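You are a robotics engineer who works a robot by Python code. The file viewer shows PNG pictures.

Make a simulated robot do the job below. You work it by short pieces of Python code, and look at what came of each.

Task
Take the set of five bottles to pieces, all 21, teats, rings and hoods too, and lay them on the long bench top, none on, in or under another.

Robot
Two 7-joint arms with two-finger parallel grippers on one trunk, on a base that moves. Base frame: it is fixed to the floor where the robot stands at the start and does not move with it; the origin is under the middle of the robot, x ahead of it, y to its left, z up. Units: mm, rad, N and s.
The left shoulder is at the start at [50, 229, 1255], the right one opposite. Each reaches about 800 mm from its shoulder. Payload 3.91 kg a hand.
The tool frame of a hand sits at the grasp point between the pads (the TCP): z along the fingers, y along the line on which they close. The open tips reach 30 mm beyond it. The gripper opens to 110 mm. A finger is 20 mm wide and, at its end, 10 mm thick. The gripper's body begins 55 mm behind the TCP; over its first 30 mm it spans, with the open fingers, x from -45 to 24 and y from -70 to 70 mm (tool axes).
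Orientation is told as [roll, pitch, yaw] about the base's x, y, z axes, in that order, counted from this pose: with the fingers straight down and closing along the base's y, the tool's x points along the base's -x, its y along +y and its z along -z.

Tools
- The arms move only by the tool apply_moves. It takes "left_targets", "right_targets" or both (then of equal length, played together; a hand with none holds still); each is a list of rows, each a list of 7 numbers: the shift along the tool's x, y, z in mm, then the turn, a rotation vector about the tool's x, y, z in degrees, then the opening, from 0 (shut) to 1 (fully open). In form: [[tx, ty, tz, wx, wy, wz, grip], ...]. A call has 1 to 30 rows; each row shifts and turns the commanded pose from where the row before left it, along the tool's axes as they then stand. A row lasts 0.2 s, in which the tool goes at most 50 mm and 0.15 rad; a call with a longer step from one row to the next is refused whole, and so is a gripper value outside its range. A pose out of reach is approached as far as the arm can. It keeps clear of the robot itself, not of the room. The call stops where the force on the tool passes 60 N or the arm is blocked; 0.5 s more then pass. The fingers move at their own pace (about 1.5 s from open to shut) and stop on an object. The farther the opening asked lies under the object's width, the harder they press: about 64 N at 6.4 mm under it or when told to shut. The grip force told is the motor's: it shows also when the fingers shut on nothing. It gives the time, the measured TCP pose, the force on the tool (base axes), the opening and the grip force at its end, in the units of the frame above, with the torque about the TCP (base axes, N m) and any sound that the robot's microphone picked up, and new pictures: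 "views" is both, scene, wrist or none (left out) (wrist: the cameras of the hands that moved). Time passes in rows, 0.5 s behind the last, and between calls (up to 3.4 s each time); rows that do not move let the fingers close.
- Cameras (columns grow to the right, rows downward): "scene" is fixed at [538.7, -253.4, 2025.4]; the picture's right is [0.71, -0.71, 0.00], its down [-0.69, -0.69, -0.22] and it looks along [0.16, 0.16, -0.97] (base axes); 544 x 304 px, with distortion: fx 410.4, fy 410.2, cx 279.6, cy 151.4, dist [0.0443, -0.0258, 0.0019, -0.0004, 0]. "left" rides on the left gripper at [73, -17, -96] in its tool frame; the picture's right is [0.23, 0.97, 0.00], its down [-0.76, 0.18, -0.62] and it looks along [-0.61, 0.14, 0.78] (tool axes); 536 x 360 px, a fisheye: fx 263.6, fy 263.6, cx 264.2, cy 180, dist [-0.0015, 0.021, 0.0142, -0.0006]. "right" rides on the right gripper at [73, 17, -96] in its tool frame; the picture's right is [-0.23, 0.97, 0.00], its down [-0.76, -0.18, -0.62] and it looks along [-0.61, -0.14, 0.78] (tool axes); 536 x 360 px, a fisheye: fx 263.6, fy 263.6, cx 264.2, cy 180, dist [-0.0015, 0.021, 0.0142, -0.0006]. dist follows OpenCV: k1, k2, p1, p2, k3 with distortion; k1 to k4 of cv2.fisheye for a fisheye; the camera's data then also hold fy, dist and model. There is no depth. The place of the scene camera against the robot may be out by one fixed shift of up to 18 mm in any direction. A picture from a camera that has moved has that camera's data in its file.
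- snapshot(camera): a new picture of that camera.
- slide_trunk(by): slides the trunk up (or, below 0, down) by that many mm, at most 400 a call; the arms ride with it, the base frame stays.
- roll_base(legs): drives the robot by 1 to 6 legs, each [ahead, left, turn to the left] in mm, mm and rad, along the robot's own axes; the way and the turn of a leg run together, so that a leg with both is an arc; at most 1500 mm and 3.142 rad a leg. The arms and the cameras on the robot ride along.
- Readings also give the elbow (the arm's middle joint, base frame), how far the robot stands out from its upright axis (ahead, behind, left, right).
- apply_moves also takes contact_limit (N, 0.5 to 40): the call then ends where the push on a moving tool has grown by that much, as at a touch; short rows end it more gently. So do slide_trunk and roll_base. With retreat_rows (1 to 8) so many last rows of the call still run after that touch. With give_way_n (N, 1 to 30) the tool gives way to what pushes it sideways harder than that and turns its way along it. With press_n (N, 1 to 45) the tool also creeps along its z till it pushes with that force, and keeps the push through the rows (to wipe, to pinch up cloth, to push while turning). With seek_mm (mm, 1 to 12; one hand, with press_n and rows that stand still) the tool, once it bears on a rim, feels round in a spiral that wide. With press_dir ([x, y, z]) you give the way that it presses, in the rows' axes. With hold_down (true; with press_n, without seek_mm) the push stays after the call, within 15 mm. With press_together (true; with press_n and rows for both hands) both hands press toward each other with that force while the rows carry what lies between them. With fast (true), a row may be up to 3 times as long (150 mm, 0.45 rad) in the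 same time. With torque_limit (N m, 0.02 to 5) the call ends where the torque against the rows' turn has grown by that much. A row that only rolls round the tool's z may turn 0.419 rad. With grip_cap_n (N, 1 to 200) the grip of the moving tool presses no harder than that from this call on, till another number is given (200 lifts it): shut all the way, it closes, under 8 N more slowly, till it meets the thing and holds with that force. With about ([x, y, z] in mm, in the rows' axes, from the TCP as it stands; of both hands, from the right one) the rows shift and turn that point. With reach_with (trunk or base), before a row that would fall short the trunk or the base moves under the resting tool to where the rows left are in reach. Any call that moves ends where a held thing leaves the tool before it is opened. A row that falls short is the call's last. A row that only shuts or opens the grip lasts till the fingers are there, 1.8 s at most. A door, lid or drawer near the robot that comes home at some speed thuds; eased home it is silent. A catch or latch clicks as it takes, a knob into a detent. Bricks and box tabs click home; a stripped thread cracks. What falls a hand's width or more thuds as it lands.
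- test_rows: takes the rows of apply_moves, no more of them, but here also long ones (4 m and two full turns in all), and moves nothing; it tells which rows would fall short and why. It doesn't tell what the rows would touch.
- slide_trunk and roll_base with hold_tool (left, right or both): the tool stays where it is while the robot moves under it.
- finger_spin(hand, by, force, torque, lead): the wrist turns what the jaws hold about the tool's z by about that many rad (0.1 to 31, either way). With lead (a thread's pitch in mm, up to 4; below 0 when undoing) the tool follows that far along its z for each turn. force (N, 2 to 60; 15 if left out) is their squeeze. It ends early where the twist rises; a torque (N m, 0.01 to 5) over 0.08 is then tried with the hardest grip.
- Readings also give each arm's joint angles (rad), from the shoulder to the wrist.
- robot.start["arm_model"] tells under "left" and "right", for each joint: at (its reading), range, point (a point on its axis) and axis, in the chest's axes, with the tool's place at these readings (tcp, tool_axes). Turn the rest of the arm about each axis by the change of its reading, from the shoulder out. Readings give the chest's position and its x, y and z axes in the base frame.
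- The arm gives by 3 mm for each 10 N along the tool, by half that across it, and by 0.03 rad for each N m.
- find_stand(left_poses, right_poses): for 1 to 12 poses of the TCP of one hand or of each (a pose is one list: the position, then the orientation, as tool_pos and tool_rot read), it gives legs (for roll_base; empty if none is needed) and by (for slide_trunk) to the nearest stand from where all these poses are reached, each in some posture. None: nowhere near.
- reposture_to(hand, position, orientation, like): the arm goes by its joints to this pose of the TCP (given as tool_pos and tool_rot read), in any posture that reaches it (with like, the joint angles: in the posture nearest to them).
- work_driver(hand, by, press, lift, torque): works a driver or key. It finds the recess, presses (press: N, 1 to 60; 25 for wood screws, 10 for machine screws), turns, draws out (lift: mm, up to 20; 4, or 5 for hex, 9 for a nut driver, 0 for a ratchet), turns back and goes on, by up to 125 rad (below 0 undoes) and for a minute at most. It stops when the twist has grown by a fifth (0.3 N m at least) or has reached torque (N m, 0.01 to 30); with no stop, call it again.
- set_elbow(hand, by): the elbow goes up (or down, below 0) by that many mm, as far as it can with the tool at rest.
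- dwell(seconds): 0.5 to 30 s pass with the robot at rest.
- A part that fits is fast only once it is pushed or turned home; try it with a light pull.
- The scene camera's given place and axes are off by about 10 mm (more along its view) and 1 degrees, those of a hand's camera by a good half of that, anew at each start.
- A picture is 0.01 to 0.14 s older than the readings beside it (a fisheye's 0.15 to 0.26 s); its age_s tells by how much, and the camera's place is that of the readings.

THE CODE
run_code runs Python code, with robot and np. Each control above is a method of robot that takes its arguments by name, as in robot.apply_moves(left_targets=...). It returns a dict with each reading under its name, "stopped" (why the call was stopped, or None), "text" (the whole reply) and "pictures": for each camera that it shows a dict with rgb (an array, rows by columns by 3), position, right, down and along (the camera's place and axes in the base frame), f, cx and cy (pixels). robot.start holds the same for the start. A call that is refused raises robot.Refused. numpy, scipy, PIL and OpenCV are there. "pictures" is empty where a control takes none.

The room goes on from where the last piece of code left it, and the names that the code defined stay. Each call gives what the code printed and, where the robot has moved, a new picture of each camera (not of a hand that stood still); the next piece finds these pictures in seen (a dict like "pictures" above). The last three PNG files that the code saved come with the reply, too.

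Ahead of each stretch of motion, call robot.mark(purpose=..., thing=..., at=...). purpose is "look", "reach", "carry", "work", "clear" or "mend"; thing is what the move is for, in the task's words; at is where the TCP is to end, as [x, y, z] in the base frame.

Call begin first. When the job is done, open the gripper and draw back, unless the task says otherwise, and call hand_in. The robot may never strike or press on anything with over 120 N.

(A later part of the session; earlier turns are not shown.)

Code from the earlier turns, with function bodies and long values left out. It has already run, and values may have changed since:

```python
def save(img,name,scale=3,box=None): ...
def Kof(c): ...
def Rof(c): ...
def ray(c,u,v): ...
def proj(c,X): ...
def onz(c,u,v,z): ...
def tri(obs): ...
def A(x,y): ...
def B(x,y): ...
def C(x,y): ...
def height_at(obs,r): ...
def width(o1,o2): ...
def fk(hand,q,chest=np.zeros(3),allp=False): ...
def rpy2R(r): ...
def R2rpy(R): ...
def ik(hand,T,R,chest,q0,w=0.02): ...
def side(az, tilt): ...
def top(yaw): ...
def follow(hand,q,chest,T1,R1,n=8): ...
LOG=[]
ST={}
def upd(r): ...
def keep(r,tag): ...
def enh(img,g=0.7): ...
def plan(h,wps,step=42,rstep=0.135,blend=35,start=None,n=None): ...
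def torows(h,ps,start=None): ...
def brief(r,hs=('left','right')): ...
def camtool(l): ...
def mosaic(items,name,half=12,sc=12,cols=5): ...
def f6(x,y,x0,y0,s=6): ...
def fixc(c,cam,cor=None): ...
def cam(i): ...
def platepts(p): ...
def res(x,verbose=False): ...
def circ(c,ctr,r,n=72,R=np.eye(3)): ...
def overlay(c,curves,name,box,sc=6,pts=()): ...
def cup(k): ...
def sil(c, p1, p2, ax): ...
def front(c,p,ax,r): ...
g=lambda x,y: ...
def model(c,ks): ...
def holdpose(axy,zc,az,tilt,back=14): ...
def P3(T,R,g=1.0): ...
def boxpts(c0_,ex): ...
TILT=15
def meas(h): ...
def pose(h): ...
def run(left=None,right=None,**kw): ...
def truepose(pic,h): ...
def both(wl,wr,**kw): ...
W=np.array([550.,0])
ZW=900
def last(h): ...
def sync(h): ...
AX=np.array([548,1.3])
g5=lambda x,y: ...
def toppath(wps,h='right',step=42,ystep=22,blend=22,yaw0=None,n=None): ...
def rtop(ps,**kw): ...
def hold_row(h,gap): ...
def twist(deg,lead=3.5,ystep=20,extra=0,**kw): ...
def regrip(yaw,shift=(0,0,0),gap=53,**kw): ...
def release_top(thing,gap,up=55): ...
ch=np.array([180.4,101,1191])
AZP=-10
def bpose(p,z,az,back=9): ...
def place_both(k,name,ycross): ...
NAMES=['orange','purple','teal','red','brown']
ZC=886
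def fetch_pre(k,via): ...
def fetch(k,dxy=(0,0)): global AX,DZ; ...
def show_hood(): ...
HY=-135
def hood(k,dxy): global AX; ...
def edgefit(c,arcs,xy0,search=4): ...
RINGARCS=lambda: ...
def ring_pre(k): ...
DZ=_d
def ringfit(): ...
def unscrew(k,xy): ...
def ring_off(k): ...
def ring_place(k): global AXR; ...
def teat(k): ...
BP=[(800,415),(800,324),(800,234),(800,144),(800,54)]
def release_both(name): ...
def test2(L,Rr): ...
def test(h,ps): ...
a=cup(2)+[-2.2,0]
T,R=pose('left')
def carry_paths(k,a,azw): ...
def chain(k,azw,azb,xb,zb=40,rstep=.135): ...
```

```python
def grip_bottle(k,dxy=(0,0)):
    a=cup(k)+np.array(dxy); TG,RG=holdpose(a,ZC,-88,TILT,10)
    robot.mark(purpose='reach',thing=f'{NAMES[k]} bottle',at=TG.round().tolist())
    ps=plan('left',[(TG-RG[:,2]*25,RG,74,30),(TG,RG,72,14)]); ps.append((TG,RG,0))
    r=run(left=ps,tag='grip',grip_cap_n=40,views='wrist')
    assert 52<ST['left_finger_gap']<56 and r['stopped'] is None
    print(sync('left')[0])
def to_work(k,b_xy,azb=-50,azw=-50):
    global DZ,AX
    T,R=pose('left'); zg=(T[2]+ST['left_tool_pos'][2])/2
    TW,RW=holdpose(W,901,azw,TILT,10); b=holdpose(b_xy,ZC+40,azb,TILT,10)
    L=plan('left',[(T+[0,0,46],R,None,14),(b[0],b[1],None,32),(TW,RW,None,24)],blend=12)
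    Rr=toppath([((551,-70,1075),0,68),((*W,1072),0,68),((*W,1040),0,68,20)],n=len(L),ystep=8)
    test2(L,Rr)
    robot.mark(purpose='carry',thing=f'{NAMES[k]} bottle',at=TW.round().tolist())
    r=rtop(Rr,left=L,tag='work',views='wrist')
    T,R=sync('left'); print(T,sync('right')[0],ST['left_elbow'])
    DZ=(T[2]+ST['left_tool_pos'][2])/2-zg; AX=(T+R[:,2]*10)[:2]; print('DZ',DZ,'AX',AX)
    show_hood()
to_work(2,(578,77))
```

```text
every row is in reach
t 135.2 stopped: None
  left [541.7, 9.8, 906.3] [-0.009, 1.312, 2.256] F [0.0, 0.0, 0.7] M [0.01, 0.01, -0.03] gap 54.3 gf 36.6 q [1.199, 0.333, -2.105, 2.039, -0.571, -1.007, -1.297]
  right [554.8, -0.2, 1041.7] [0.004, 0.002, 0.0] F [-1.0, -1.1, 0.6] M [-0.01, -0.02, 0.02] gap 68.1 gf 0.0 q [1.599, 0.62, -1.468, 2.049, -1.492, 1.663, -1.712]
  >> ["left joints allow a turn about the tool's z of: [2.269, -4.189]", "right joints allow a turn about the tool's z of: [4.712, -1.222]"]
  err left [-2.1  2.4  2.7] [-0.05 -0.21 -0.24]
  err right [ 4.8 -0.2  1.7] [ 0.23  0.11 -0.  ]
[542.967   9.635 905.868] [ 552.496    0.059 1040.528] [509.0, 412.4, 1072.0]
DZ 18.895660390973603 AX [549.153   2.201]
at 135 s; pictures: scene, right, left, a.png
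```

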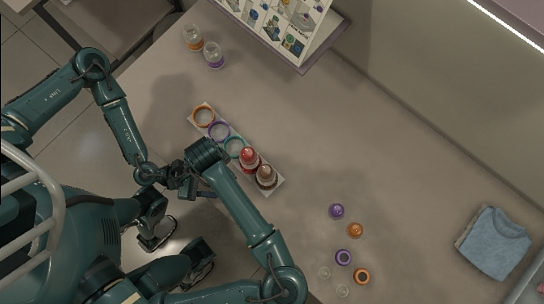

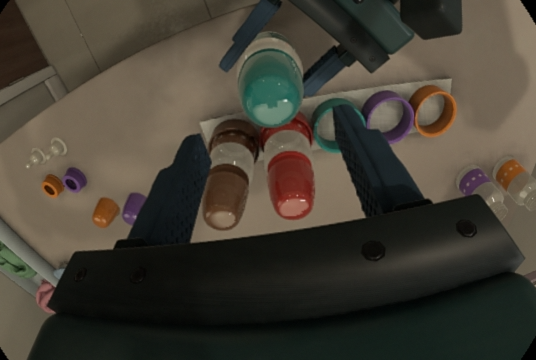

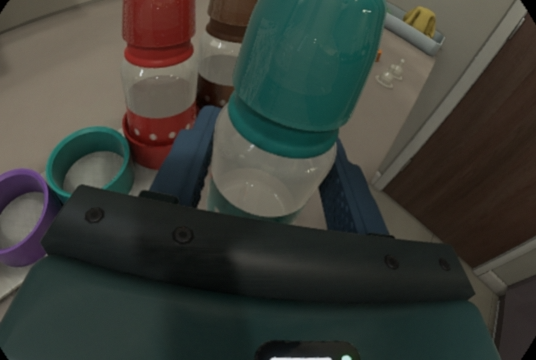

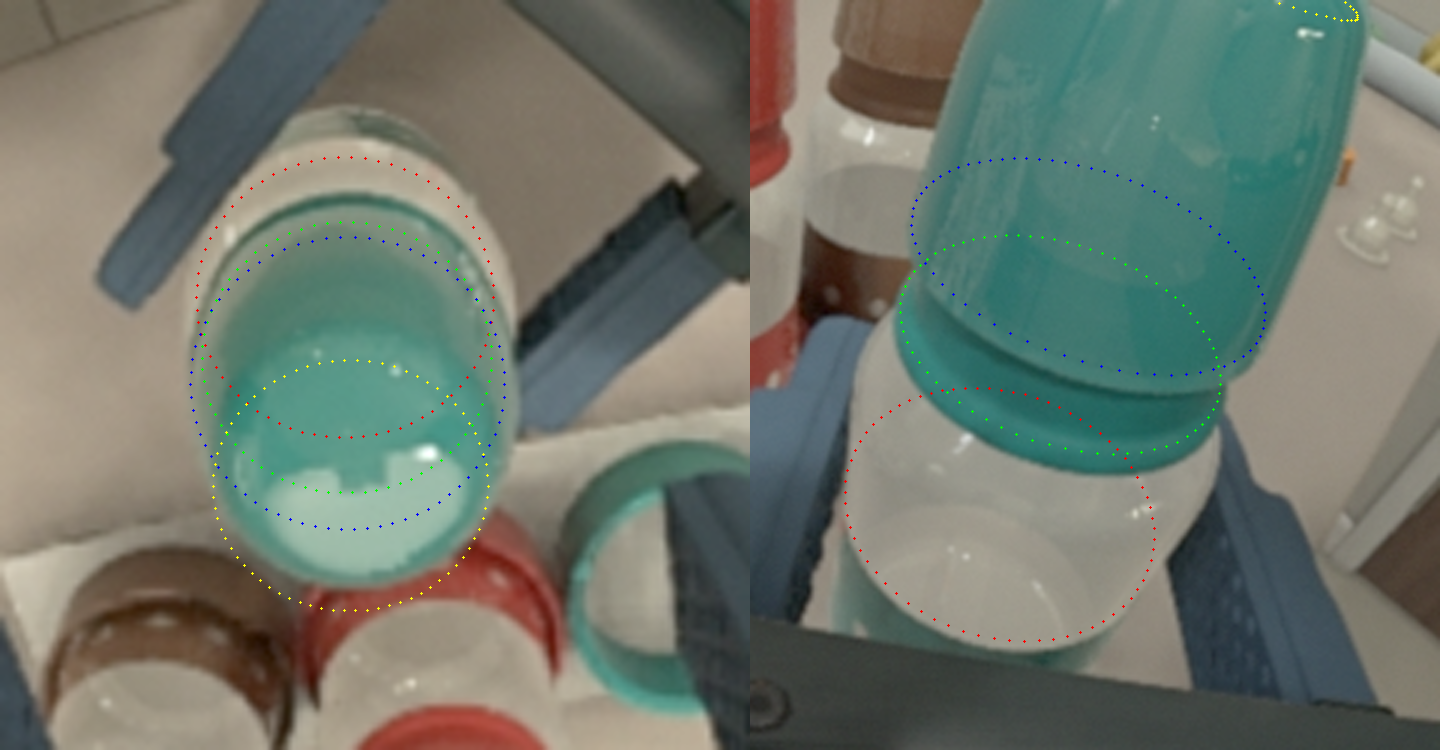

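```python
DZ=17.3
def ring_pre(k):
    name=NAMES[k]
    release_top(f'{name} hood',60,60)
    robot.mark(purpose='reach',thing=f'{name} ring',at=[*AX.round().tolist(),round(948+DZ)])
    T,R=pose('right'); via=(600,-120,1040) if T[1]<-150 else (630,-45,1042)
    up=[-22,25,80] if T[1]<-150 else [-12,5,95]
    ps=toppath([(T+up,HY-22,60),(via,-208,58),((*AX,1038),-243,56),((*AX,1008+DZ),-250,55,20)],ystep=8.4,blend=20)
    test('right',ps); r=rtop(ps,tag='ringpre',views='wrist'); assert r['stopped'] is None
    sync('right'); return ringfit()
hood(2,(-2.3,0.5)); xy=ring_pre(2)
```

```text
t 137.4 stopped: None
  right [549.5, 3.5, 977.4] [0.003, -0.004, 0.004] F [-1.1, 0.9, 0.0] M [0.01, -0.02, -0.02] gap 45.7 gf 24.7 q [1.482, 0.616, -1.557, 2.072, -1.658, 1.567, -1.693]
  >> ["right joints allow a turn about the tool's z of: [4.712, -1.222]"]
  err right [2.6 0.8 0.6] [ 0.17 -0.23  0.23]
t 138.5 stopped: None
  right [549.4, 3.3, 992.1] [0.004, -0.007, 0.003] F [0.4, -0.2, 0.0] M [-0.01, -0.01, -0.05] gap 45.9 gf 31.0 q [1.506, 0.616, -1.534, 2.075, -1.621, 1.59, -1.691]
  >> ["right joints allow a turn about the tool's z of: [4.712, -1.222]", 'heard: pop']
  err right [2.5 0.6 1.3] [ 0.23 -0.4   0.17]
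every row is in reach
t 144.7 stopped: stopped in row 6 (right hand): the force on the tool changed by as much as was asked; the commanded pose now lies on the row's line, as far along as the tool got
  right [738.1, -199.2, 852.3] [0.004, 0.006, -2.36] F [0.5, 0.4, 0.7] M [0.01, -0.06, 0.01] gap 45.9 gf 31.7 q [1.292, 0.693, -1.588, 1.15, -1.691, 1.299, -0.312]
  >> ["right joints allow a turn about the tool's z of: [3.316, -2.618]", "stopped in row 6 (right hand): the force on the tool changed by as much as was asked; the commanded pose now lies on the row's line, as far along as the tool got"]
  err right [3.1 0.8 8.3] [ 0.08 -0.41 -0.22]
[ 740.326 -197.75   850.331]
every row is in reach
t 149.5 stopped: None
  right [541.1, 2.0, 1026.9] [0.0, -0.002, 1.916] F [0.1, 0.5, -0.1] M [-0.02, 0.01, 0.0] gap 54.5 gf 0.1 q [1.583, 0.623, -1.503, 2.098, -1.524, 1.63, 2.697]
  >> ["right joints allow a turn about the tool's z of: [0.349, -5.585]"]
  err right [-5.8 -0.7  1.6] [ 0.11  0.04 -0.22]
tcp [ 543.622    1.134 1027.388] ring [548.17    4.268] 0.23767305522307625 rel [4.549 3.134] reading [541.1, 2.0, 1026.9]
at 150 s; pictures: scene, right, a.png
```

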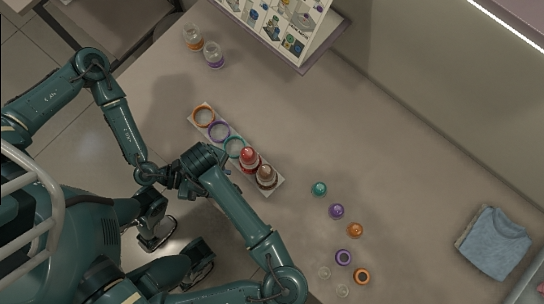

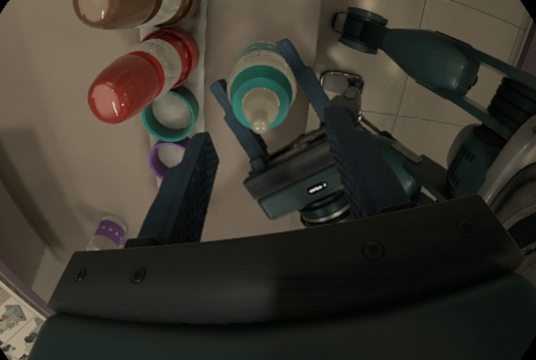

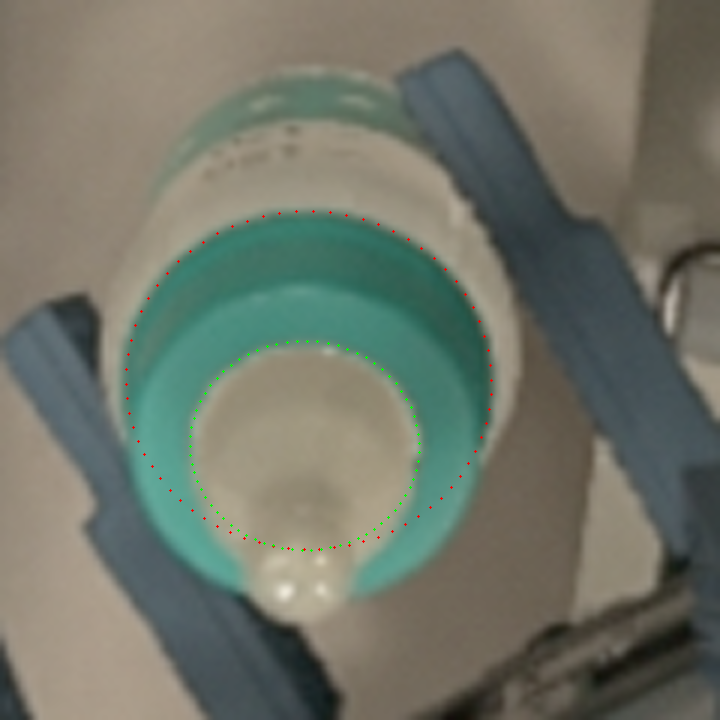

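```python
unscrew(2,xy); ring_off(2)
```

```text
t 151.6 stopped: None
  right [547.6, 3.2, 965.6] [0.005, 0.0, 1.924] F [-0.6, 0.1, -0.3] M [-0.01, -0.01, -0.01] gap 43.3 gf 24.8 q [1.47, 0.613, -1.59, 2.066, -1.676, 1.545, 2.669]
  >> ["right joints allow a turn about the tool's z of: [0.349, -5.585]"]
  err right [-0.6 -1.1 -0.3] [-0.1   0.27  0.24]
t 155.1 stopped: None
  right [547.8, 3.9, 969.2] [0.009, 0.005, 1.055] F [-2.9, 0.0, -0.4] M [0.0, 0.05, -0.02] gap 43.0 gf 31.2 q [1.583, 0.606, -1.705, 2.061, -1.611, 1.456, -2.747]
  >> ["right joints allow a turn about the tool's z of: [5.76, -0.175]"]
  err right [-0.4 -0.4  0.5] [0.01 0.59 0.45]
t 160.0 stopped: None
  right [547.2, 3.9, 969.6] [0.007, -0.006, 1.926] F [-2.3, -1.1, 0.5] M [0.02, 0.05, 0.01] gap 44.6 gf 30.9 q [1.491, 0.611, -1.593, 2.066, -1.655, 1.543, 2.669]
  >> ["right joints allow a turn about the tool's z of: [0.349, -5.585]"]
  err right [-0.2 -0.4  1. ] [0.18 0.5  0.35]
t 162.8 stopped: None
  right [548.8, 4.0, 973.0] [-0.003, 0.005, 0.006] F [-1.4, 0.2, 0.6] M [-0.05, 0.07, -0.03] gap 44.6 gf 31.8 q [1.564, 0.606, -1.67, 2.065, -1.621, 1.487, -1.689]
  >> ["right joints allow a turn about the tool's z of: [4.712, -1.222]"]
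  err right [ 1.4 -0.3  0.5] [-0.17  0.29  0.34]
left F [1.4, 0.5, -0.9]
t 164.4 stopped: None
  right [548.1, 3.5, 1001.5] [-0.003, 0.005, 0.001] F [1.0, 0.3, -0.7] M [0.0, -0.02, -0.01] gap 44.6 gf 31.3 q [1.611, 0.611, -1.625, 2.073, -1.555, 1.531, -1.686]
  >> ["right joints allow a turn about the tool's z of: [4.712, -1.222]", 'heard: pop']
  err right [ 0.7 -0.8  1. ] [-0.17  0.29  0.06]
at 164 s; pictures: scene, right, a.png
```

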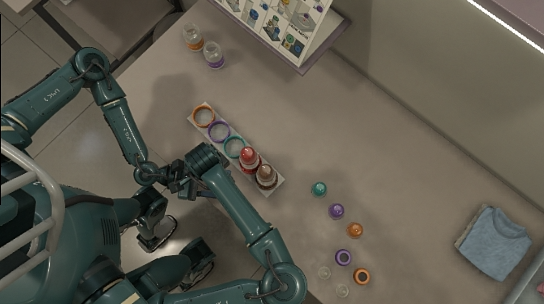

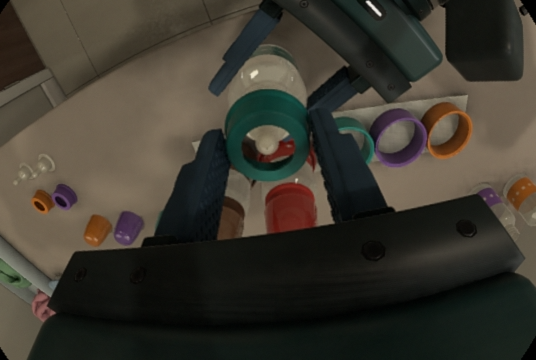

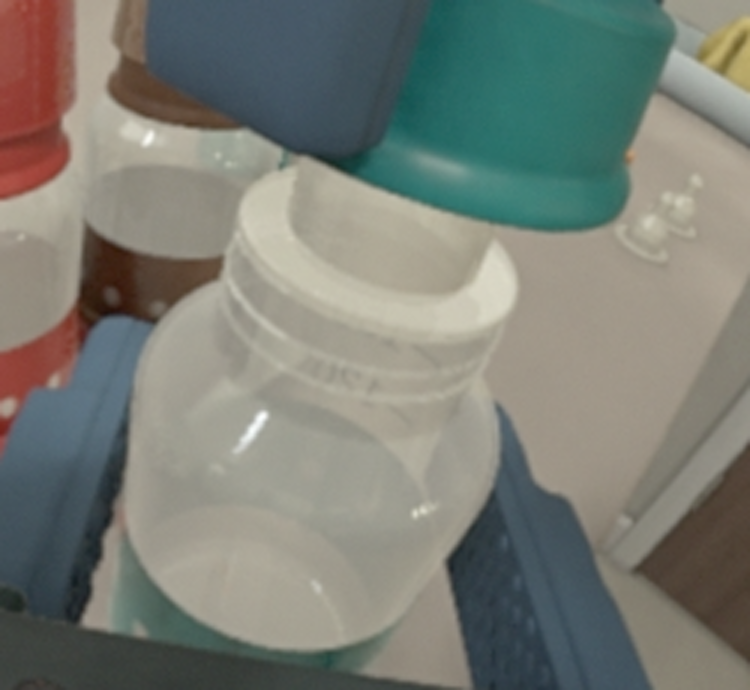

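```python
ring_place(2); teat(2)
```

```text
every row is in reach
t 169.0 stopped: stopped in row 5 (right hand): the force on the tool changed by as much as was asked; the commanded pose now lies on the row's line, as far along as the tool got
  right [651.7, -305.9, 853.2] [-0.003, 0.001, -0.783] F [-0.2, 0.2, 1.0] M [0.0, -0.05, -0.02] gap 44.6 gf 30.9 q [1.342, 1.08, -1.73, 1.456, -1.641, 1.204, -1.969]
  >> ["right joints allow a turn about the tool's z of: [4.887, -1.047]", "stopped in row 5 (right hand): the force on the tool changed by as much as was asked; the commanded pose now lies on the row's line, as far along as the tool got"]
  err right [1.7 0.1 7.2] [-0.08  0.16  0.14]
[ 651.464 -303.709  853.998]
t 173.1 stopped: None
  right [546.4, 2.2, 1016.3] [0.003, -0.005, 0.002] F [0.6, 1.1, 0.6] M [0.01, 0.01, 0.0] gap 38.5 gf 0.1 q [1.613, 0.623, -1.578, 2.084, -1.536, 1.566, -1.686]
  >> ["right joints allow a turn about the tool's z of: [4.712, -1.222]"]
  err right [-1.7 -1.3 -1.2] [ 0.17 -0.29  0.12]
t 174.9 stopped: None
  right [549.1, 1.2, 981.1] [0.003, -0.003, 0.001] F [0.0, -0.3, 0.5] M [0.01, 0.0, 0.03] gap 23.0 gf 13.6 q [1.553, 0.625, -1.642, 2.075, -1.627, 1.503, -1.695]
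  >> ["right joints allow a turn about the tool's z of: [4.712, -1.222]"]
  err right [ 1.  -2.3 -0.4] [ 0.17 -0.17  0.06]
t 176.1 stopped: None
  right [547.8, 2.0, 999.6] [0.003, -0.005, 0.001] F [-0.2, 0.3, 0.2] M [0.01, 0.0, -0.01] gap 23.0 gf 13.6 q [1.585, 0.621, -1.611, 2.084, -1.581, 1.532, -1.686]
  >> ["right joints allow a turn about the tool's z of: [4.712, -1.222]"]
  err right [-0.3 -1.5  0.1] [ 0.17 -0.29  0.06]
at 176 s; pictures: scene, right, a.png
```

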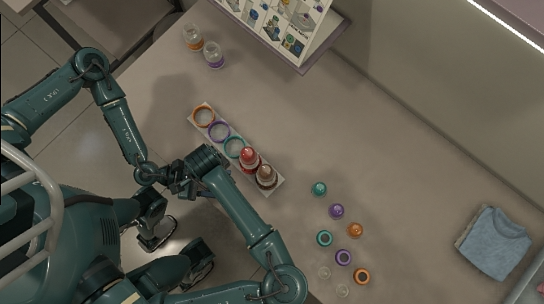

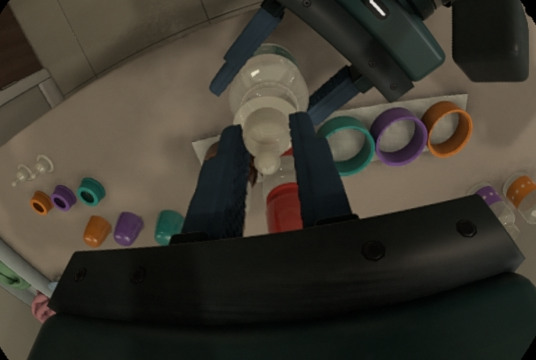

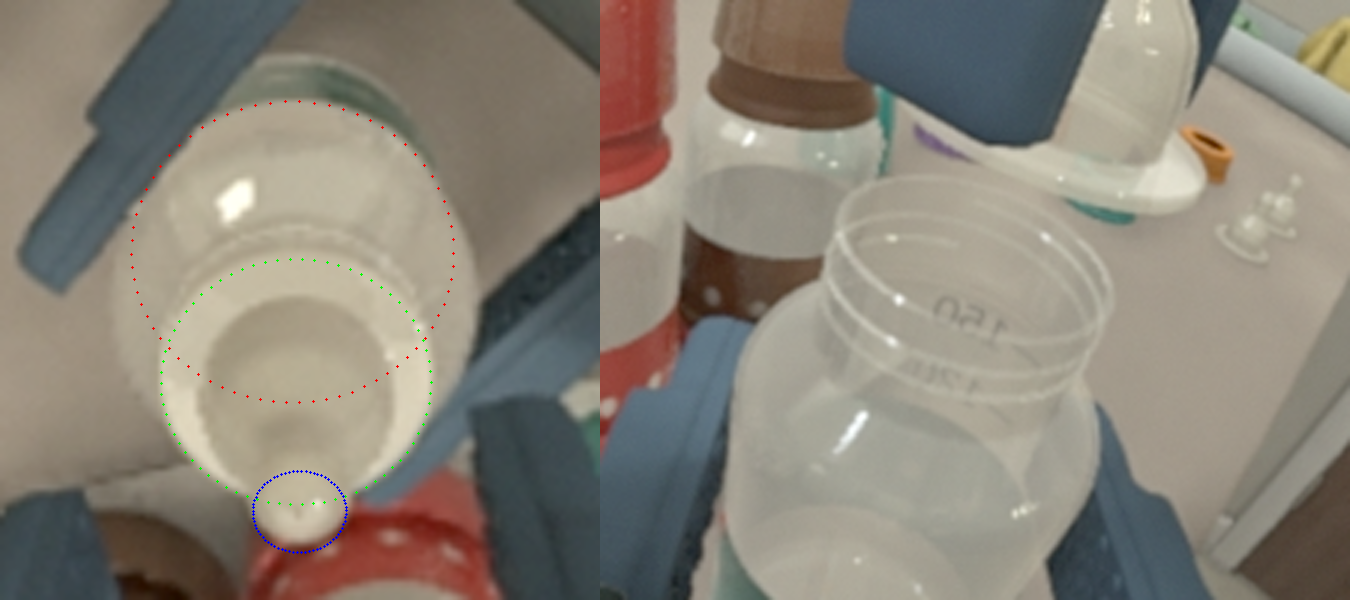

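```python
sync('left'); place_both(2,'teal',128)
assert ST['left_tool_pos'][2]<888 and ST['right_tool_pos'][2]<860
release_both('teal')
fetch_pre(3,(672,170)); print(ST['left_elbow'])
```

```text
every row is in reach
t 179.0 stopped: None
  left [790.5, 235.7, 892.1] [0.011, 1.31, 2.971] F [-0.7, 0.0, 0.4] M [-0.02, 0.0, -0.02] gap 54.3 gf 37.0 q [1.286, 0.59, -2.0, 1.58, -0.394, -0.915, -1.045]
  right [580.7, -301.5, 865.5] [0.004, 0.0, -0.698] F [0.1, 0.5, 0.1] M [0.04, 0.01, 0.04] gap 23.0 gf 13.0 q [1.356, 1.297, -1.752, 1.784, -1.716, 1.203, -1.93]
  >> ["left joints allow a turn about the tool's z of: [2.269, -5.411]", "right joints allow a turn about the tool's z of: [4.887, -1.047]"]
  err left [-0.9  0.2  1.8] [-0.17 -0.03 -0.38]
  err right [ 2.7 -1.5  0.5] [ 0.18 -0.15  0.01]
t 180.8 stopped: stopped in row 6 (right hand): the force on the tool changed by as much as was asked; the commanded pose now lies on the row's line, as far along as the tool got
  right [579.6, -301.7, 853.3] [0.004, 0.0, -0.698] F [0.1, 0.5, 0.0] M [0.04, 0.02, 0.01] gap 23.0 gf 12.9 q [1.33, 1.285, -1.759, 1.77, -1.728, 1.171, -1.927]
  >> ["right joints allow a turn about the tool's z of: [4.887, -1.047]", "stopped in row 6 (right hand): the force on the tool changed by as much as was asked; the commanded pose now lies on the row's line, as far along as the tool got"]
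  err right [ 1.6 -1.7  3.3] [ 0.18 -0.15  0.01]
t 182.5 stopped: stopped in row 6 (left hand): the force on the tool changed by as much as was asked; the commanded pose now lies on the row's line, as far along as the tool got
  left [792.0, 234.9, 883.2] [0.011, 1.31, 2.971] F [-1.0, 0.1, 0.6] M [0.02, 0.03, 0.0] gap 54.3 gf 36.4 q [1.264, 0.579, -1.997, 1.553, -0.417, -0.909, -1.03]
  >> ["left joints allow a turn about the tool's z of: [2.443, -5.411]", "stopped in row 6 (left hand): the force on the tool changed by as much as was asked; the commanded pose now lies on the row's line, as far along as the tool got"]
  err left [ 0.6 -0.6  7.9] [-0.17 -0.03 -0.38]
[791.451 235.142 882.048] [ 580.698 -299.789  852.17 ]
every row is in reach
t 186.9 stopped: None
  left [648.4, 72.0, 907.3] [-0.005, 1.307, 1.599] F [-0.2, -0.2, 0.0] M [-0.03, 0.04, -0.01] gap 76.1 gf 0.1 q [1.552, 0.377, -2.37, 1.471, -2.269, -0.667, 0.525]
  right [550.2, -110.3, 1045.0] [-0.004, -0.001, -0.089] F [-0.6, 0.0, 0.4] M [-0.01, 0.0, -0.01] gap 65.8 gf 0.1 q [1.669, 0.986, -1.527, 2.152, -1.457, 1.649, -1.887]
  >> ["left joints allow a turn about the tool's z of: [3.84, -2.618]", "right joints allow a turn about the tool's z of: [4.887, -1.047]"]
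  err left [-1.5  0.5  2.4] [ 0.12 -0.07 -0.11]
  err right [-1.8 -0.3  0. ] [-0.23 -0.04 -0.1 ]
[648.647  70.72  907.741] [ 550.329 -111.512 1044.007]
[525.7, 431.9, 1171.1]
at 187 s; pictures: scene, right, left, a.png
```

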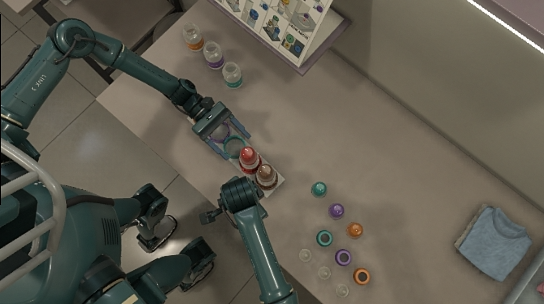

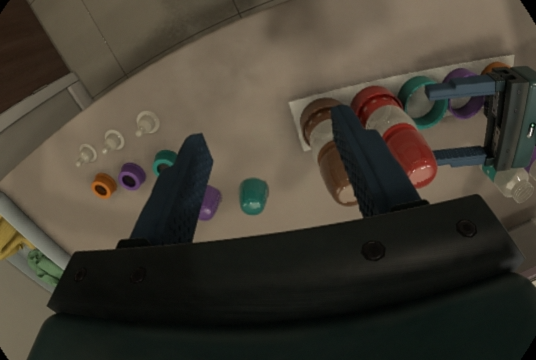

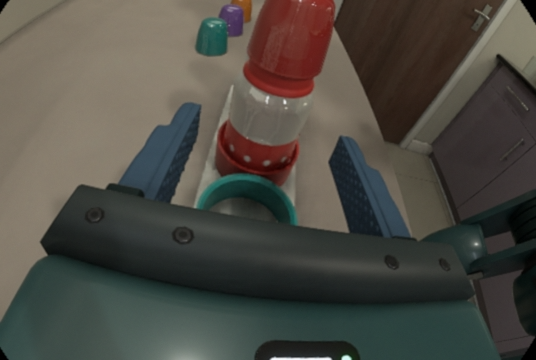

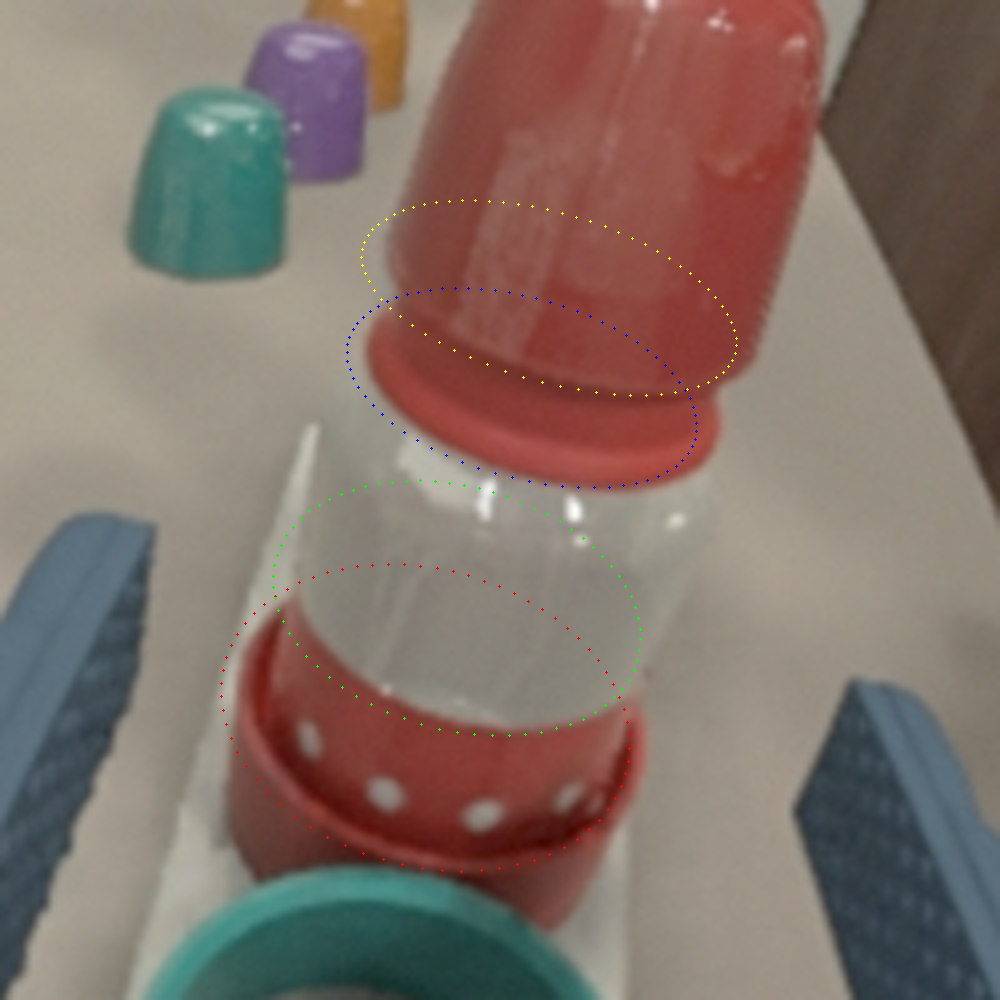

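```python
grip_bottle(3,(-2.3,0)); to_work(3,(578,9))
```

```text
t 189.2 stopped: None
  left [649.8, 11.3, 886.7] [0.013, 1.313, 1.624] F [0.1, 0.2, -0.6] M [-0.01, 0.0, 0.0] gap 54.1 gf 38.2 q [1.454, 0.227, -2.307, 1.339, -2.22, -0.611, 0.515]
  >> ["left joints allow a turn about the tool's z of: [3.84, -2.618]"]
  err left [ 0.1  0.6 -1.9] [-0.24  0.18  0.33]
[651.252  12.585 886.947]
every row is in reach
t 192.3 stopped: None
  left [541.9, 5.6, 902.3] [-0.003, 1.311, 2.271] F [0.6, -0.2, -0.3] M [0.02, 0.0, -0.02] gap 54.1 gf 37.4 q [1.297, 0.26, -2.199, 2.035, -0.543, -1.079, -1.19]
  right [551.8, 1.2, 1042.5] [0.002, -0.003, 0.001] F [0.0, 0.8, -0.9] M [0.01, -0.03, 0.02] gap 67.0 gf 0.1 q [1.67, 0.623, -1.529, 2.061, -1.457, 1.616, -1.705]
  >> ["left joints allow a turn about the tool's z of: [2.269, -4.538]", "right joints allow a turn about the tool's z of: [4.712, -1.222]"]
  err left [-1.9 -1.8 -1.3] [-0.06 -0.11  0.28]
  err right [1.8 1.2 2.5] [ 0.11 -0.17  0.06]
[542.267   5.969 903.26 ] [ 551.32     0.561 1042.865] [522.4, 390.6, 1094.9]
DZ 15.956402643734009 AX [548.514  -1.393]
at 192 s; pictures: scene, right, left, a.png
```

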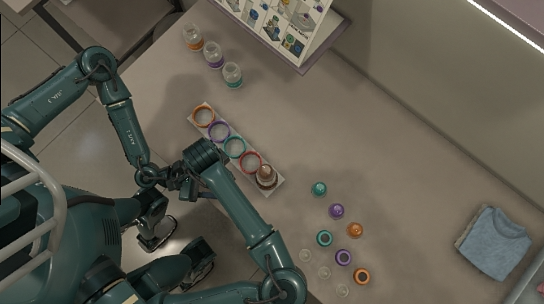

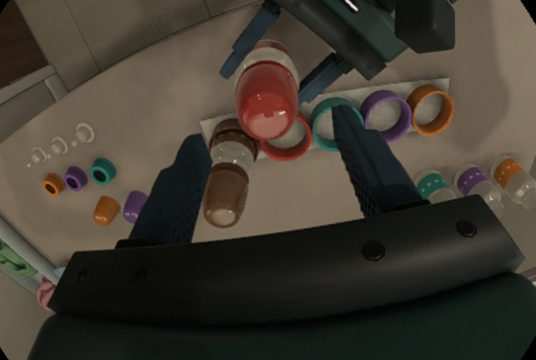

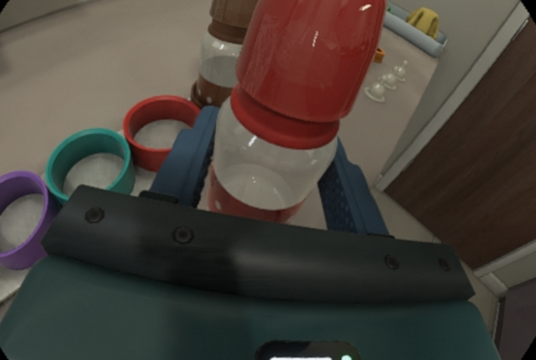

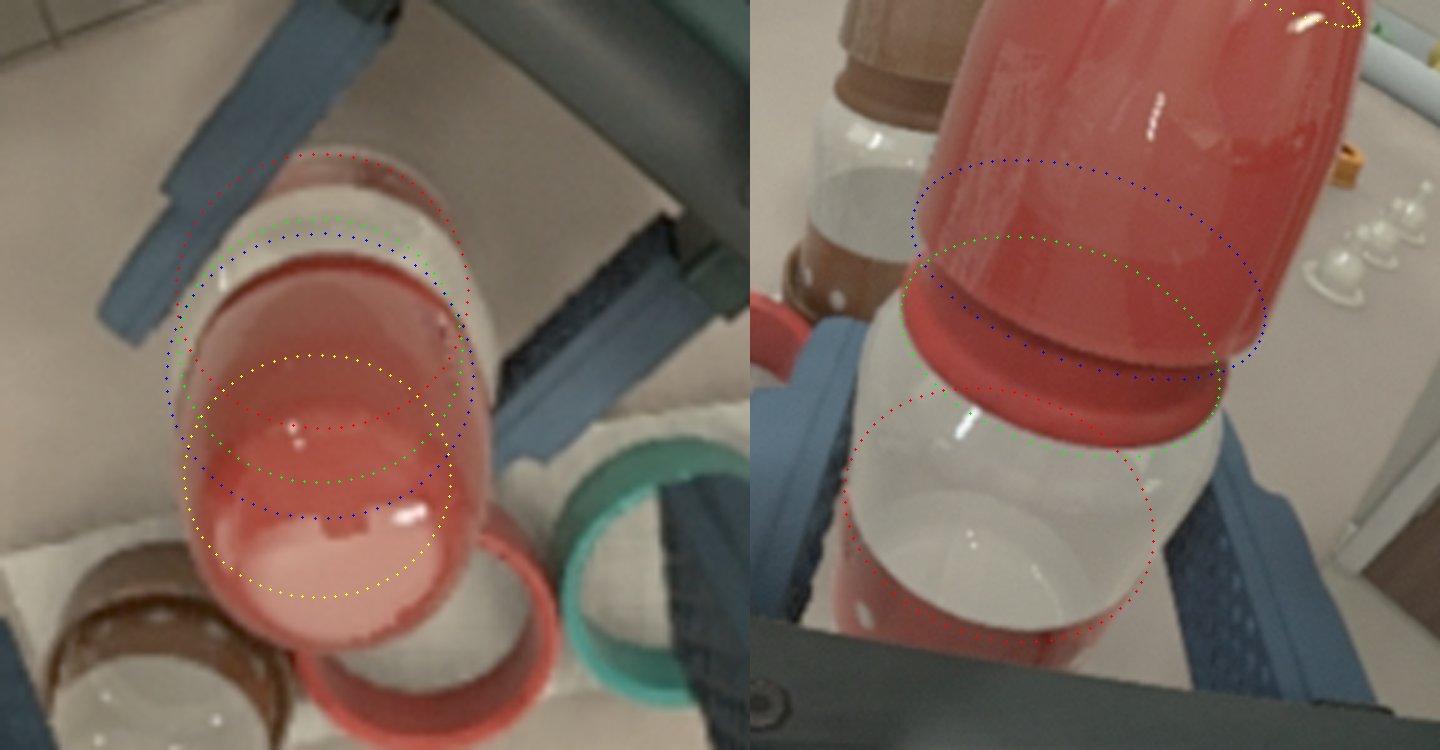

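```python
def fresh():
    for h in('left','right'):
        c=robot.snapshot(camera=h); upd(c); keep(c,'fresh')
def fit_left(i=None):
    # height of the ring's lower edge from the left camera; the axis stays 10 mm ahead of the TCP
    i=last('left') if i is None else i; cl=cam(i); T,R=truepose(LOG[i]['pic'],'left'); best=[]
    for dz in np.arange(-5,5.1,.5):
        a=(T+R[:,2]*10)[:2]; xy,e=edgefit(cl,[(T[2]+24.3+dz,22.6,80)],a,search=2.5); best.append((round(e,3),dz,(R[:2,:].T@(xy-T[:2]))[1:].round(1)))
    return sorted(best,key=lambda b:b[0])[:3]
fresh()
print(sync('left')[0],sync('right')[0])
for i,l in enumerate(LOG):
    if l['cam']=='left' and l['tag'] in('work1','work','fresh'): print(l['tag'],fit_left(i))
show_hood()
```

```text
[542.267   5.969 903.26 ] [ 551.32     0.561 1042.865]
work1 [(0.043, np.float64(1.0), array([0.1, 7.6])), (0.052, np.float64(1.5), array([-0. ,  7.2])), (0.055, np.float64(0.0), array([0.3, 8.4]))]
work [(0.035, np.float64(-1.5), array([-0.1, 10.5])), (0.041, np.float64(-0.5), array([-0.2,  9.6])), (0.049, np.float64(-1.0), array([-0.2, 10. ]))]
work [(0.043, np.float64(1.0), array([-0.2,  6.2])), (0.048, np.float64(0.5), array([-0.2,  6.6])), (0.055, np.float64(1.5), array([-0.3,  5.8]))]
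work [(0.038, np.float64(2.5), array([-0. ,  9.5])), (0.047, np.float64(2.0), array([0.1, 9.9])), (0.056, np.float64(3.0), array([-0.1,  9. ]))]
fresh [(0.046, np.float64(2.5), array([-0. ,  9.5])), (0.049, np.float64(2.0), array([0.1, 9.9])), (0.053, np.float64(3.0), array([-0.1,  9. ]))]
at 192 s; pictures: a.png
```

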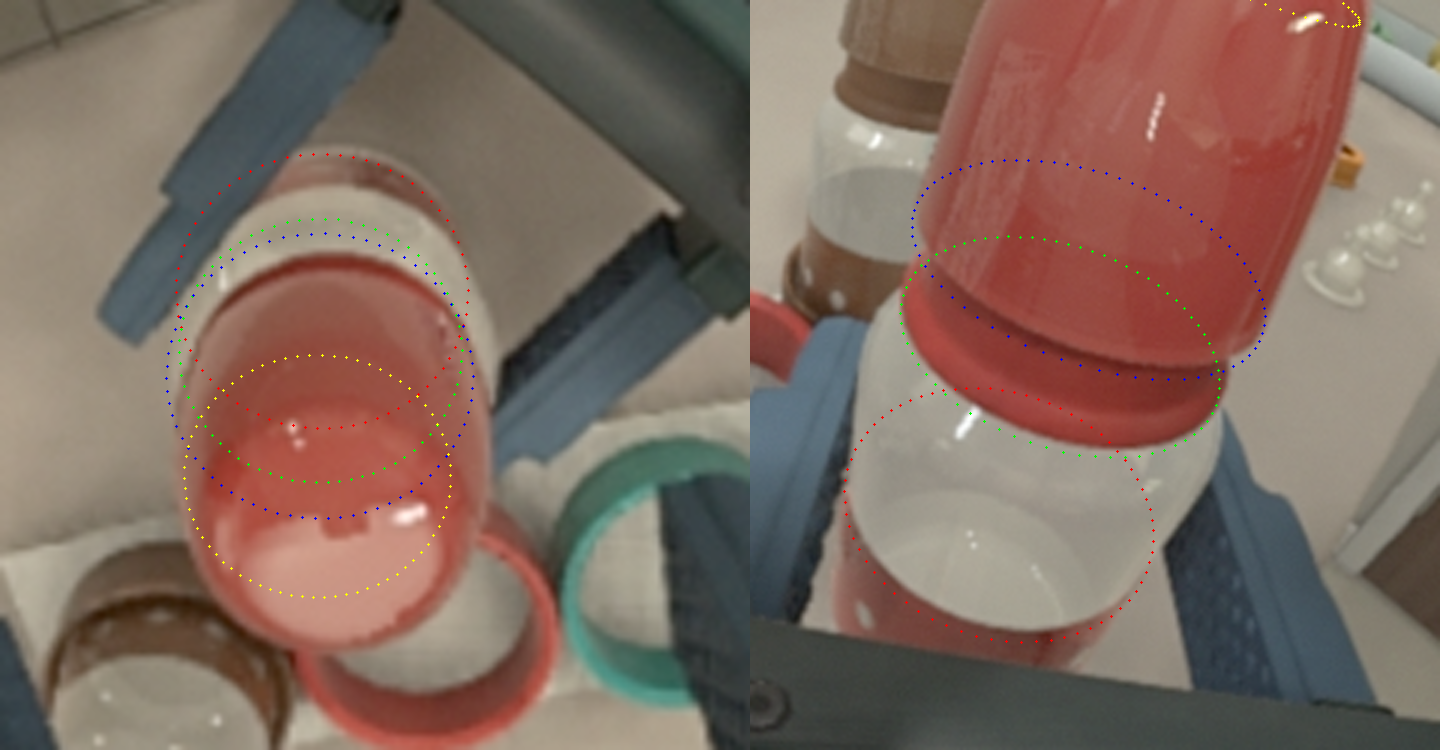

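```python
def fit_right(i=None):
    i=last('right') if i is None else i; cr=cam(i); T,R=truepose(LOG[i]['pic'],'right'); out=[]
    for dz in np.arange(12,24.1,1):
        fits=[edgefit(cr,[(913.5+dz,22.7,55),(874.6+dz,27,35)],T[:2]+[dx,0],search=2.5) for dx in(-5,-2,1,4)]
        xy,e=min(fits,key=lambda f:f[1]); out.append((round(e,3),float(dz),xy.round(1),(xy-T[:2]).round(1)))
    return sorted(out,key=lambda b:b[0])[:3]
for i,l in enumerate(LOG):
    if l['cam']=='right' and l['tag'] in('work1','work'): print(l['tag'],l['pos'],fit_right(i))
DZ=19.5; AX=np.array([552.3,-0.5]); show_hood()
```

```text
work1 [ 549.7    0.  1034.3] [(0.147, 16.0, array([548.5,  -0.1]), array([0. , 0.4])), (0.182, 15.0, array([548.6,  -0.1]), array([0.1, 0.4])), (0.19, 17.0, array([548.5,  -0.1]), array([0. , 0.5]))]
work [ 550.8   -4.  1035.7] [(0.173, 19.0, array([549.3,   3.4]), array([0.1, 5.2])), (0.204, 18.0, array([549.5,   3.5]), array([0.2, 5.2])), (0.228, 12.0, array([549.9,   2.3]), array([0.7, 4. ]))]
work [ 554.8   -0.2 1041.7] [(0.195, 14.0, array([556.3,   1.8]), array([3.8, 1.7])), (0.205, 15.0, array([556.1,   1.7]), array([3.6, 1.6])), (0.207, 13.0, array([556.5,   1.7]), array([4. , 1.6]))]
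work [ 551.8    1.2 1042.5] [(0.187, 12.0, array([555.3,  -0.8]), array([ 3.9, -1.3])), (0.191, 13.0, array([555.1,  -0.7]), array([ 3.8, -1.3])), (0.224, 14.0, array([554.9,  -0.7]), array([ 3.6, -1.3]))]
at 192 s; pictures: a.png
```

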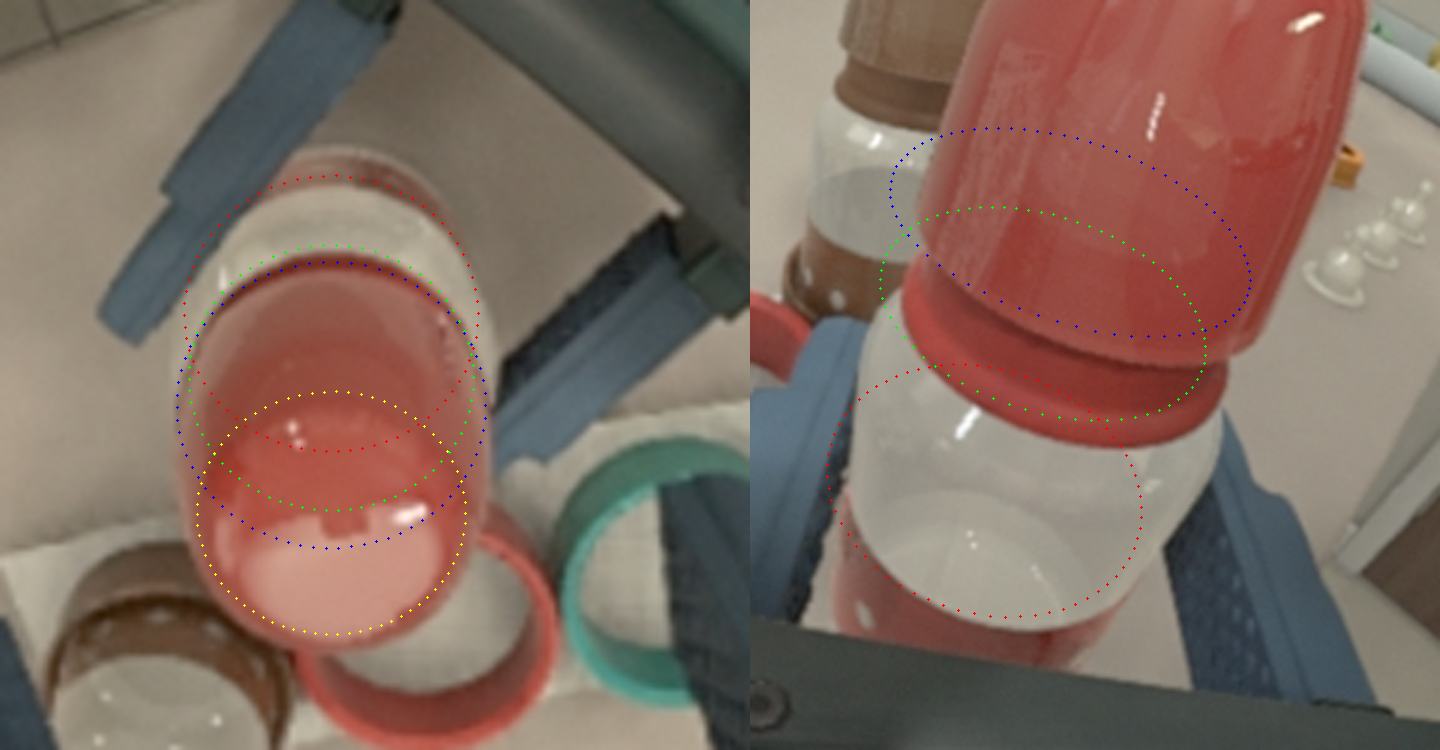

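```python
DZ=20.0; AX=np.array([553.2,-0.5])
hood(3,(0,0)); xy=ring_pre(3)
cr=cam(last('right'))
for dz in range(14,25,2):
    print(dz,edgefit(cr,[(913.5+dz,22.7,95),(933.7+dz,12.9,120)],xy))
```

```text
t 194.6 stopped: None
  right [554.6, -1.5, 977.1] [-0.003, 0.0, 0.005] F [0.5, -2.2, 0.7] M [0.0, 0.03, 0.03] gap 45.4 gf 24.9 q [1.552, 0.625, -1.632, 2.056, -1.618, 1.517, -1.719]
  >> ["right joints allow a turn about the tool's z of: [4.712, -1.222]"]
  err right [ 1.4 -1.  -2.4] [-0.17 -0.    0.29]
t 195.7 stopped: None
  right [553.1, -0.9, 992.3] [-0.003, 0.0, 0.005] F [0.5, 0.6, -0.7] M [0.02, 0.02, 0.0] gap 45.4 gf 25.2 q [1.578, 0.627, -1.607, 2.063, -1.583, 1.541, -1.714]
  >> ["right joints allow a turn about the tool's z of: [4.712, -1.222]", 'heard: pop']
  err right [-0.1 -0.4 -1.2] [-0.17 -0.    0.29]
every row is in reach
t 202.0 stopped: stopped in row 5 (right hand): the force on the tool changed by as much as was asked; the commanded pose now lies on the row's line, as far along as the tool got
  right [743.7, -124.6, 853.2] [-0.001, -0.001, -2.348] F [-0.3, 0.2, 0.9] M [-0.02, 0.0, 0.02] gap 45.4 gf 24.9 q [1.372, 0.543, -1.719, 1.14, -1.623, 1.272, -0.182]
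  >> ["right joints allow a turn about the tool's z of: [3.142, -2.793]", "stopped in row 5 (right hand): the force on the tool changed by as much as was asked; the commanded pose now lies on the row's line, as far along as the tool got"]
  err right [-1.3  0.4  9.2] [-0.    0.08  0.47]
[ 746.351 -124.777  851.399]
every row is in reach
t 206.9 stopped: None
  right [553.2, 1.0, 1031.2] [0.0, 0.004, 1.918] F [0.0, -0.9, 0.4] M [0.01, -0.02, 0.01] gap 54.7 gf 0.2 q [1.735, 0.614, -1.648, 2.054, -1.443, 1.527, 2.651]
  >> ["right joints allow a turn about the tool's z of: [0.349, -5.585]"]
  err right [0.  1.5 3.2] [-0.22 -0.08 -0.11]
tcp [ 554.638   -1.587 1029.246] ring [551.085  -5.31 ] 0.2383193001206102 rel [-3.552 -3.722] reading [553.2, 1.0, 1031.2]
14 (array([550.313,  -4.382]), 0.10526169019458918)
16 (array([550.393,  -4.829]), 0.09943192584330239)
18 (array([550.453,  -5.272]), 0.10823923380583372)
20 (array([550.567,  -5.717]), 0.15647255764880666)
22 (array([550.657,  -6.134]), 0.2986262617938854)
24 (array([550.714,  -6.538]), 0.44371930880549304)
at 207 s; pictures: scene, right, a.png
```

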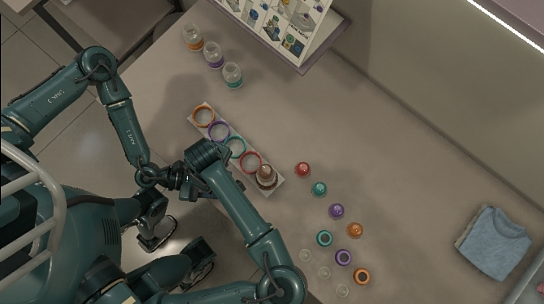

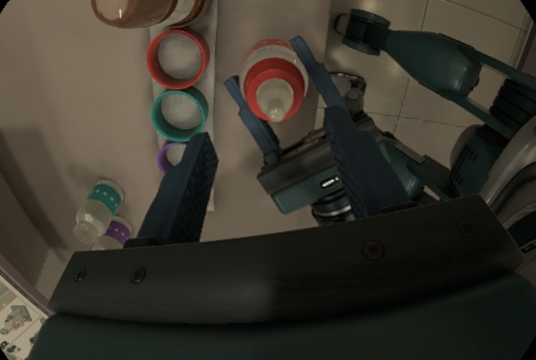

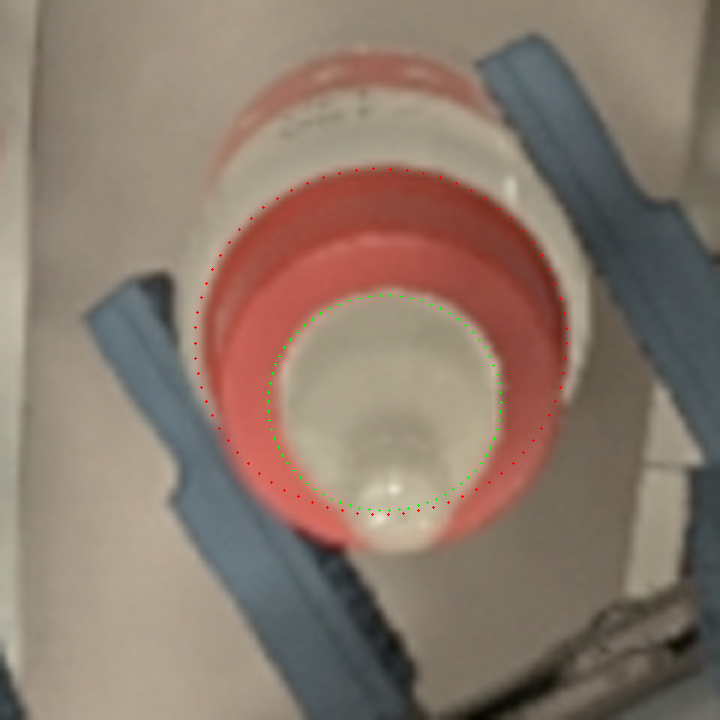

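```python
DZ=16.8; xy=np.array([550.5,-4.7])
unscrew(3,xy); ring_off(3)
```

```text
t 209.0 stopped: None
  right [548.5, -1.5, 965.8] [-0.001, 0.002, 1.917] F [1.4, 1.1, -0.4] M [0.04, 0.0, -0.01] gap 43.2 gf 31.1 q [1.614, 0.621, -1.737, 2.077, -1.607, 1.433, 2.676]
  >> ["right joints allow a turn about the tool's z of: [0.349, -5.585]"]
  err right [-2.   3.2  0.4] [-0.09 -0.09 -0.16]
t 213.2 stopped: None
  right [546.8, -3.4, 968.8] [0.007, 0.005, 1.041] F [-0.6, -2.1, 4.7] M [0.04, 0.15, -0.07] gap 42.6 gf 30.9 q [1.656, 0.618, -1.773, 2.079, -1.576, 1.405, -2.735]
  >> ["right joints allow a turn about the tool's z of: [5.76, -0.175]"]
  err right [-3.7  1.3  0.6] [-0.05  0.49 -0.36]
t 218.1 stopped: None
  right [547.8, -4.1, 969.8] [-0.004, 0.0, 1.924] F [1.9, 1.3, 0.6] M [0.03, -0.04, -0.04] gap 43.1 gf 24.9 q [1.651, 0.625, -1.758, 2.086, -1.587, 1.415, 2.67]
  >> ["right joints allow a turn about the tool's z of: [0.349, -5.585]"]
  err right [-2.6  1.1  0.4] [ 0.08 -0.22  0.24]
t 221.1 stopped: None
  right [547.0, -1.8, 972.3] [-0.002, -0.001, 0.008] F [-1.3, 3.5, -0.5] M [0.14, 0.02, -0.02] gap 43.2 gf 25.7 q [1.646, 0.623, -1.749, 2.084, -1.583, 1.422, -1.7]
  >> ["right joints allow a turn about the tool's z of: [4.712, -1.222]"]
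  err right [-3.4  3.4 -1. ] [-0.11 -0.06  0.46]
left F [0.4, -3.7, 0.8]
t 222.8 stopped: None
  right [545.7, -3.6, 1002.2] [0.0, 0.0, -0.001] F [0.4, 0.4, -0.1] M [-0.02, -0.02, 0.0] gap 43.2 gf 25.3 q [1.695, 0.632, -1.702, 2.093, -1.513, 1.471, -1.695]
  >> ["right joints allow a turn about the tool's z of: [4.712, -1.222]"]
  err right [-4.6  1.6  0.9] [ 0.    0.   -0.06]
at 223 s; pictures: scene, right, a.png
```

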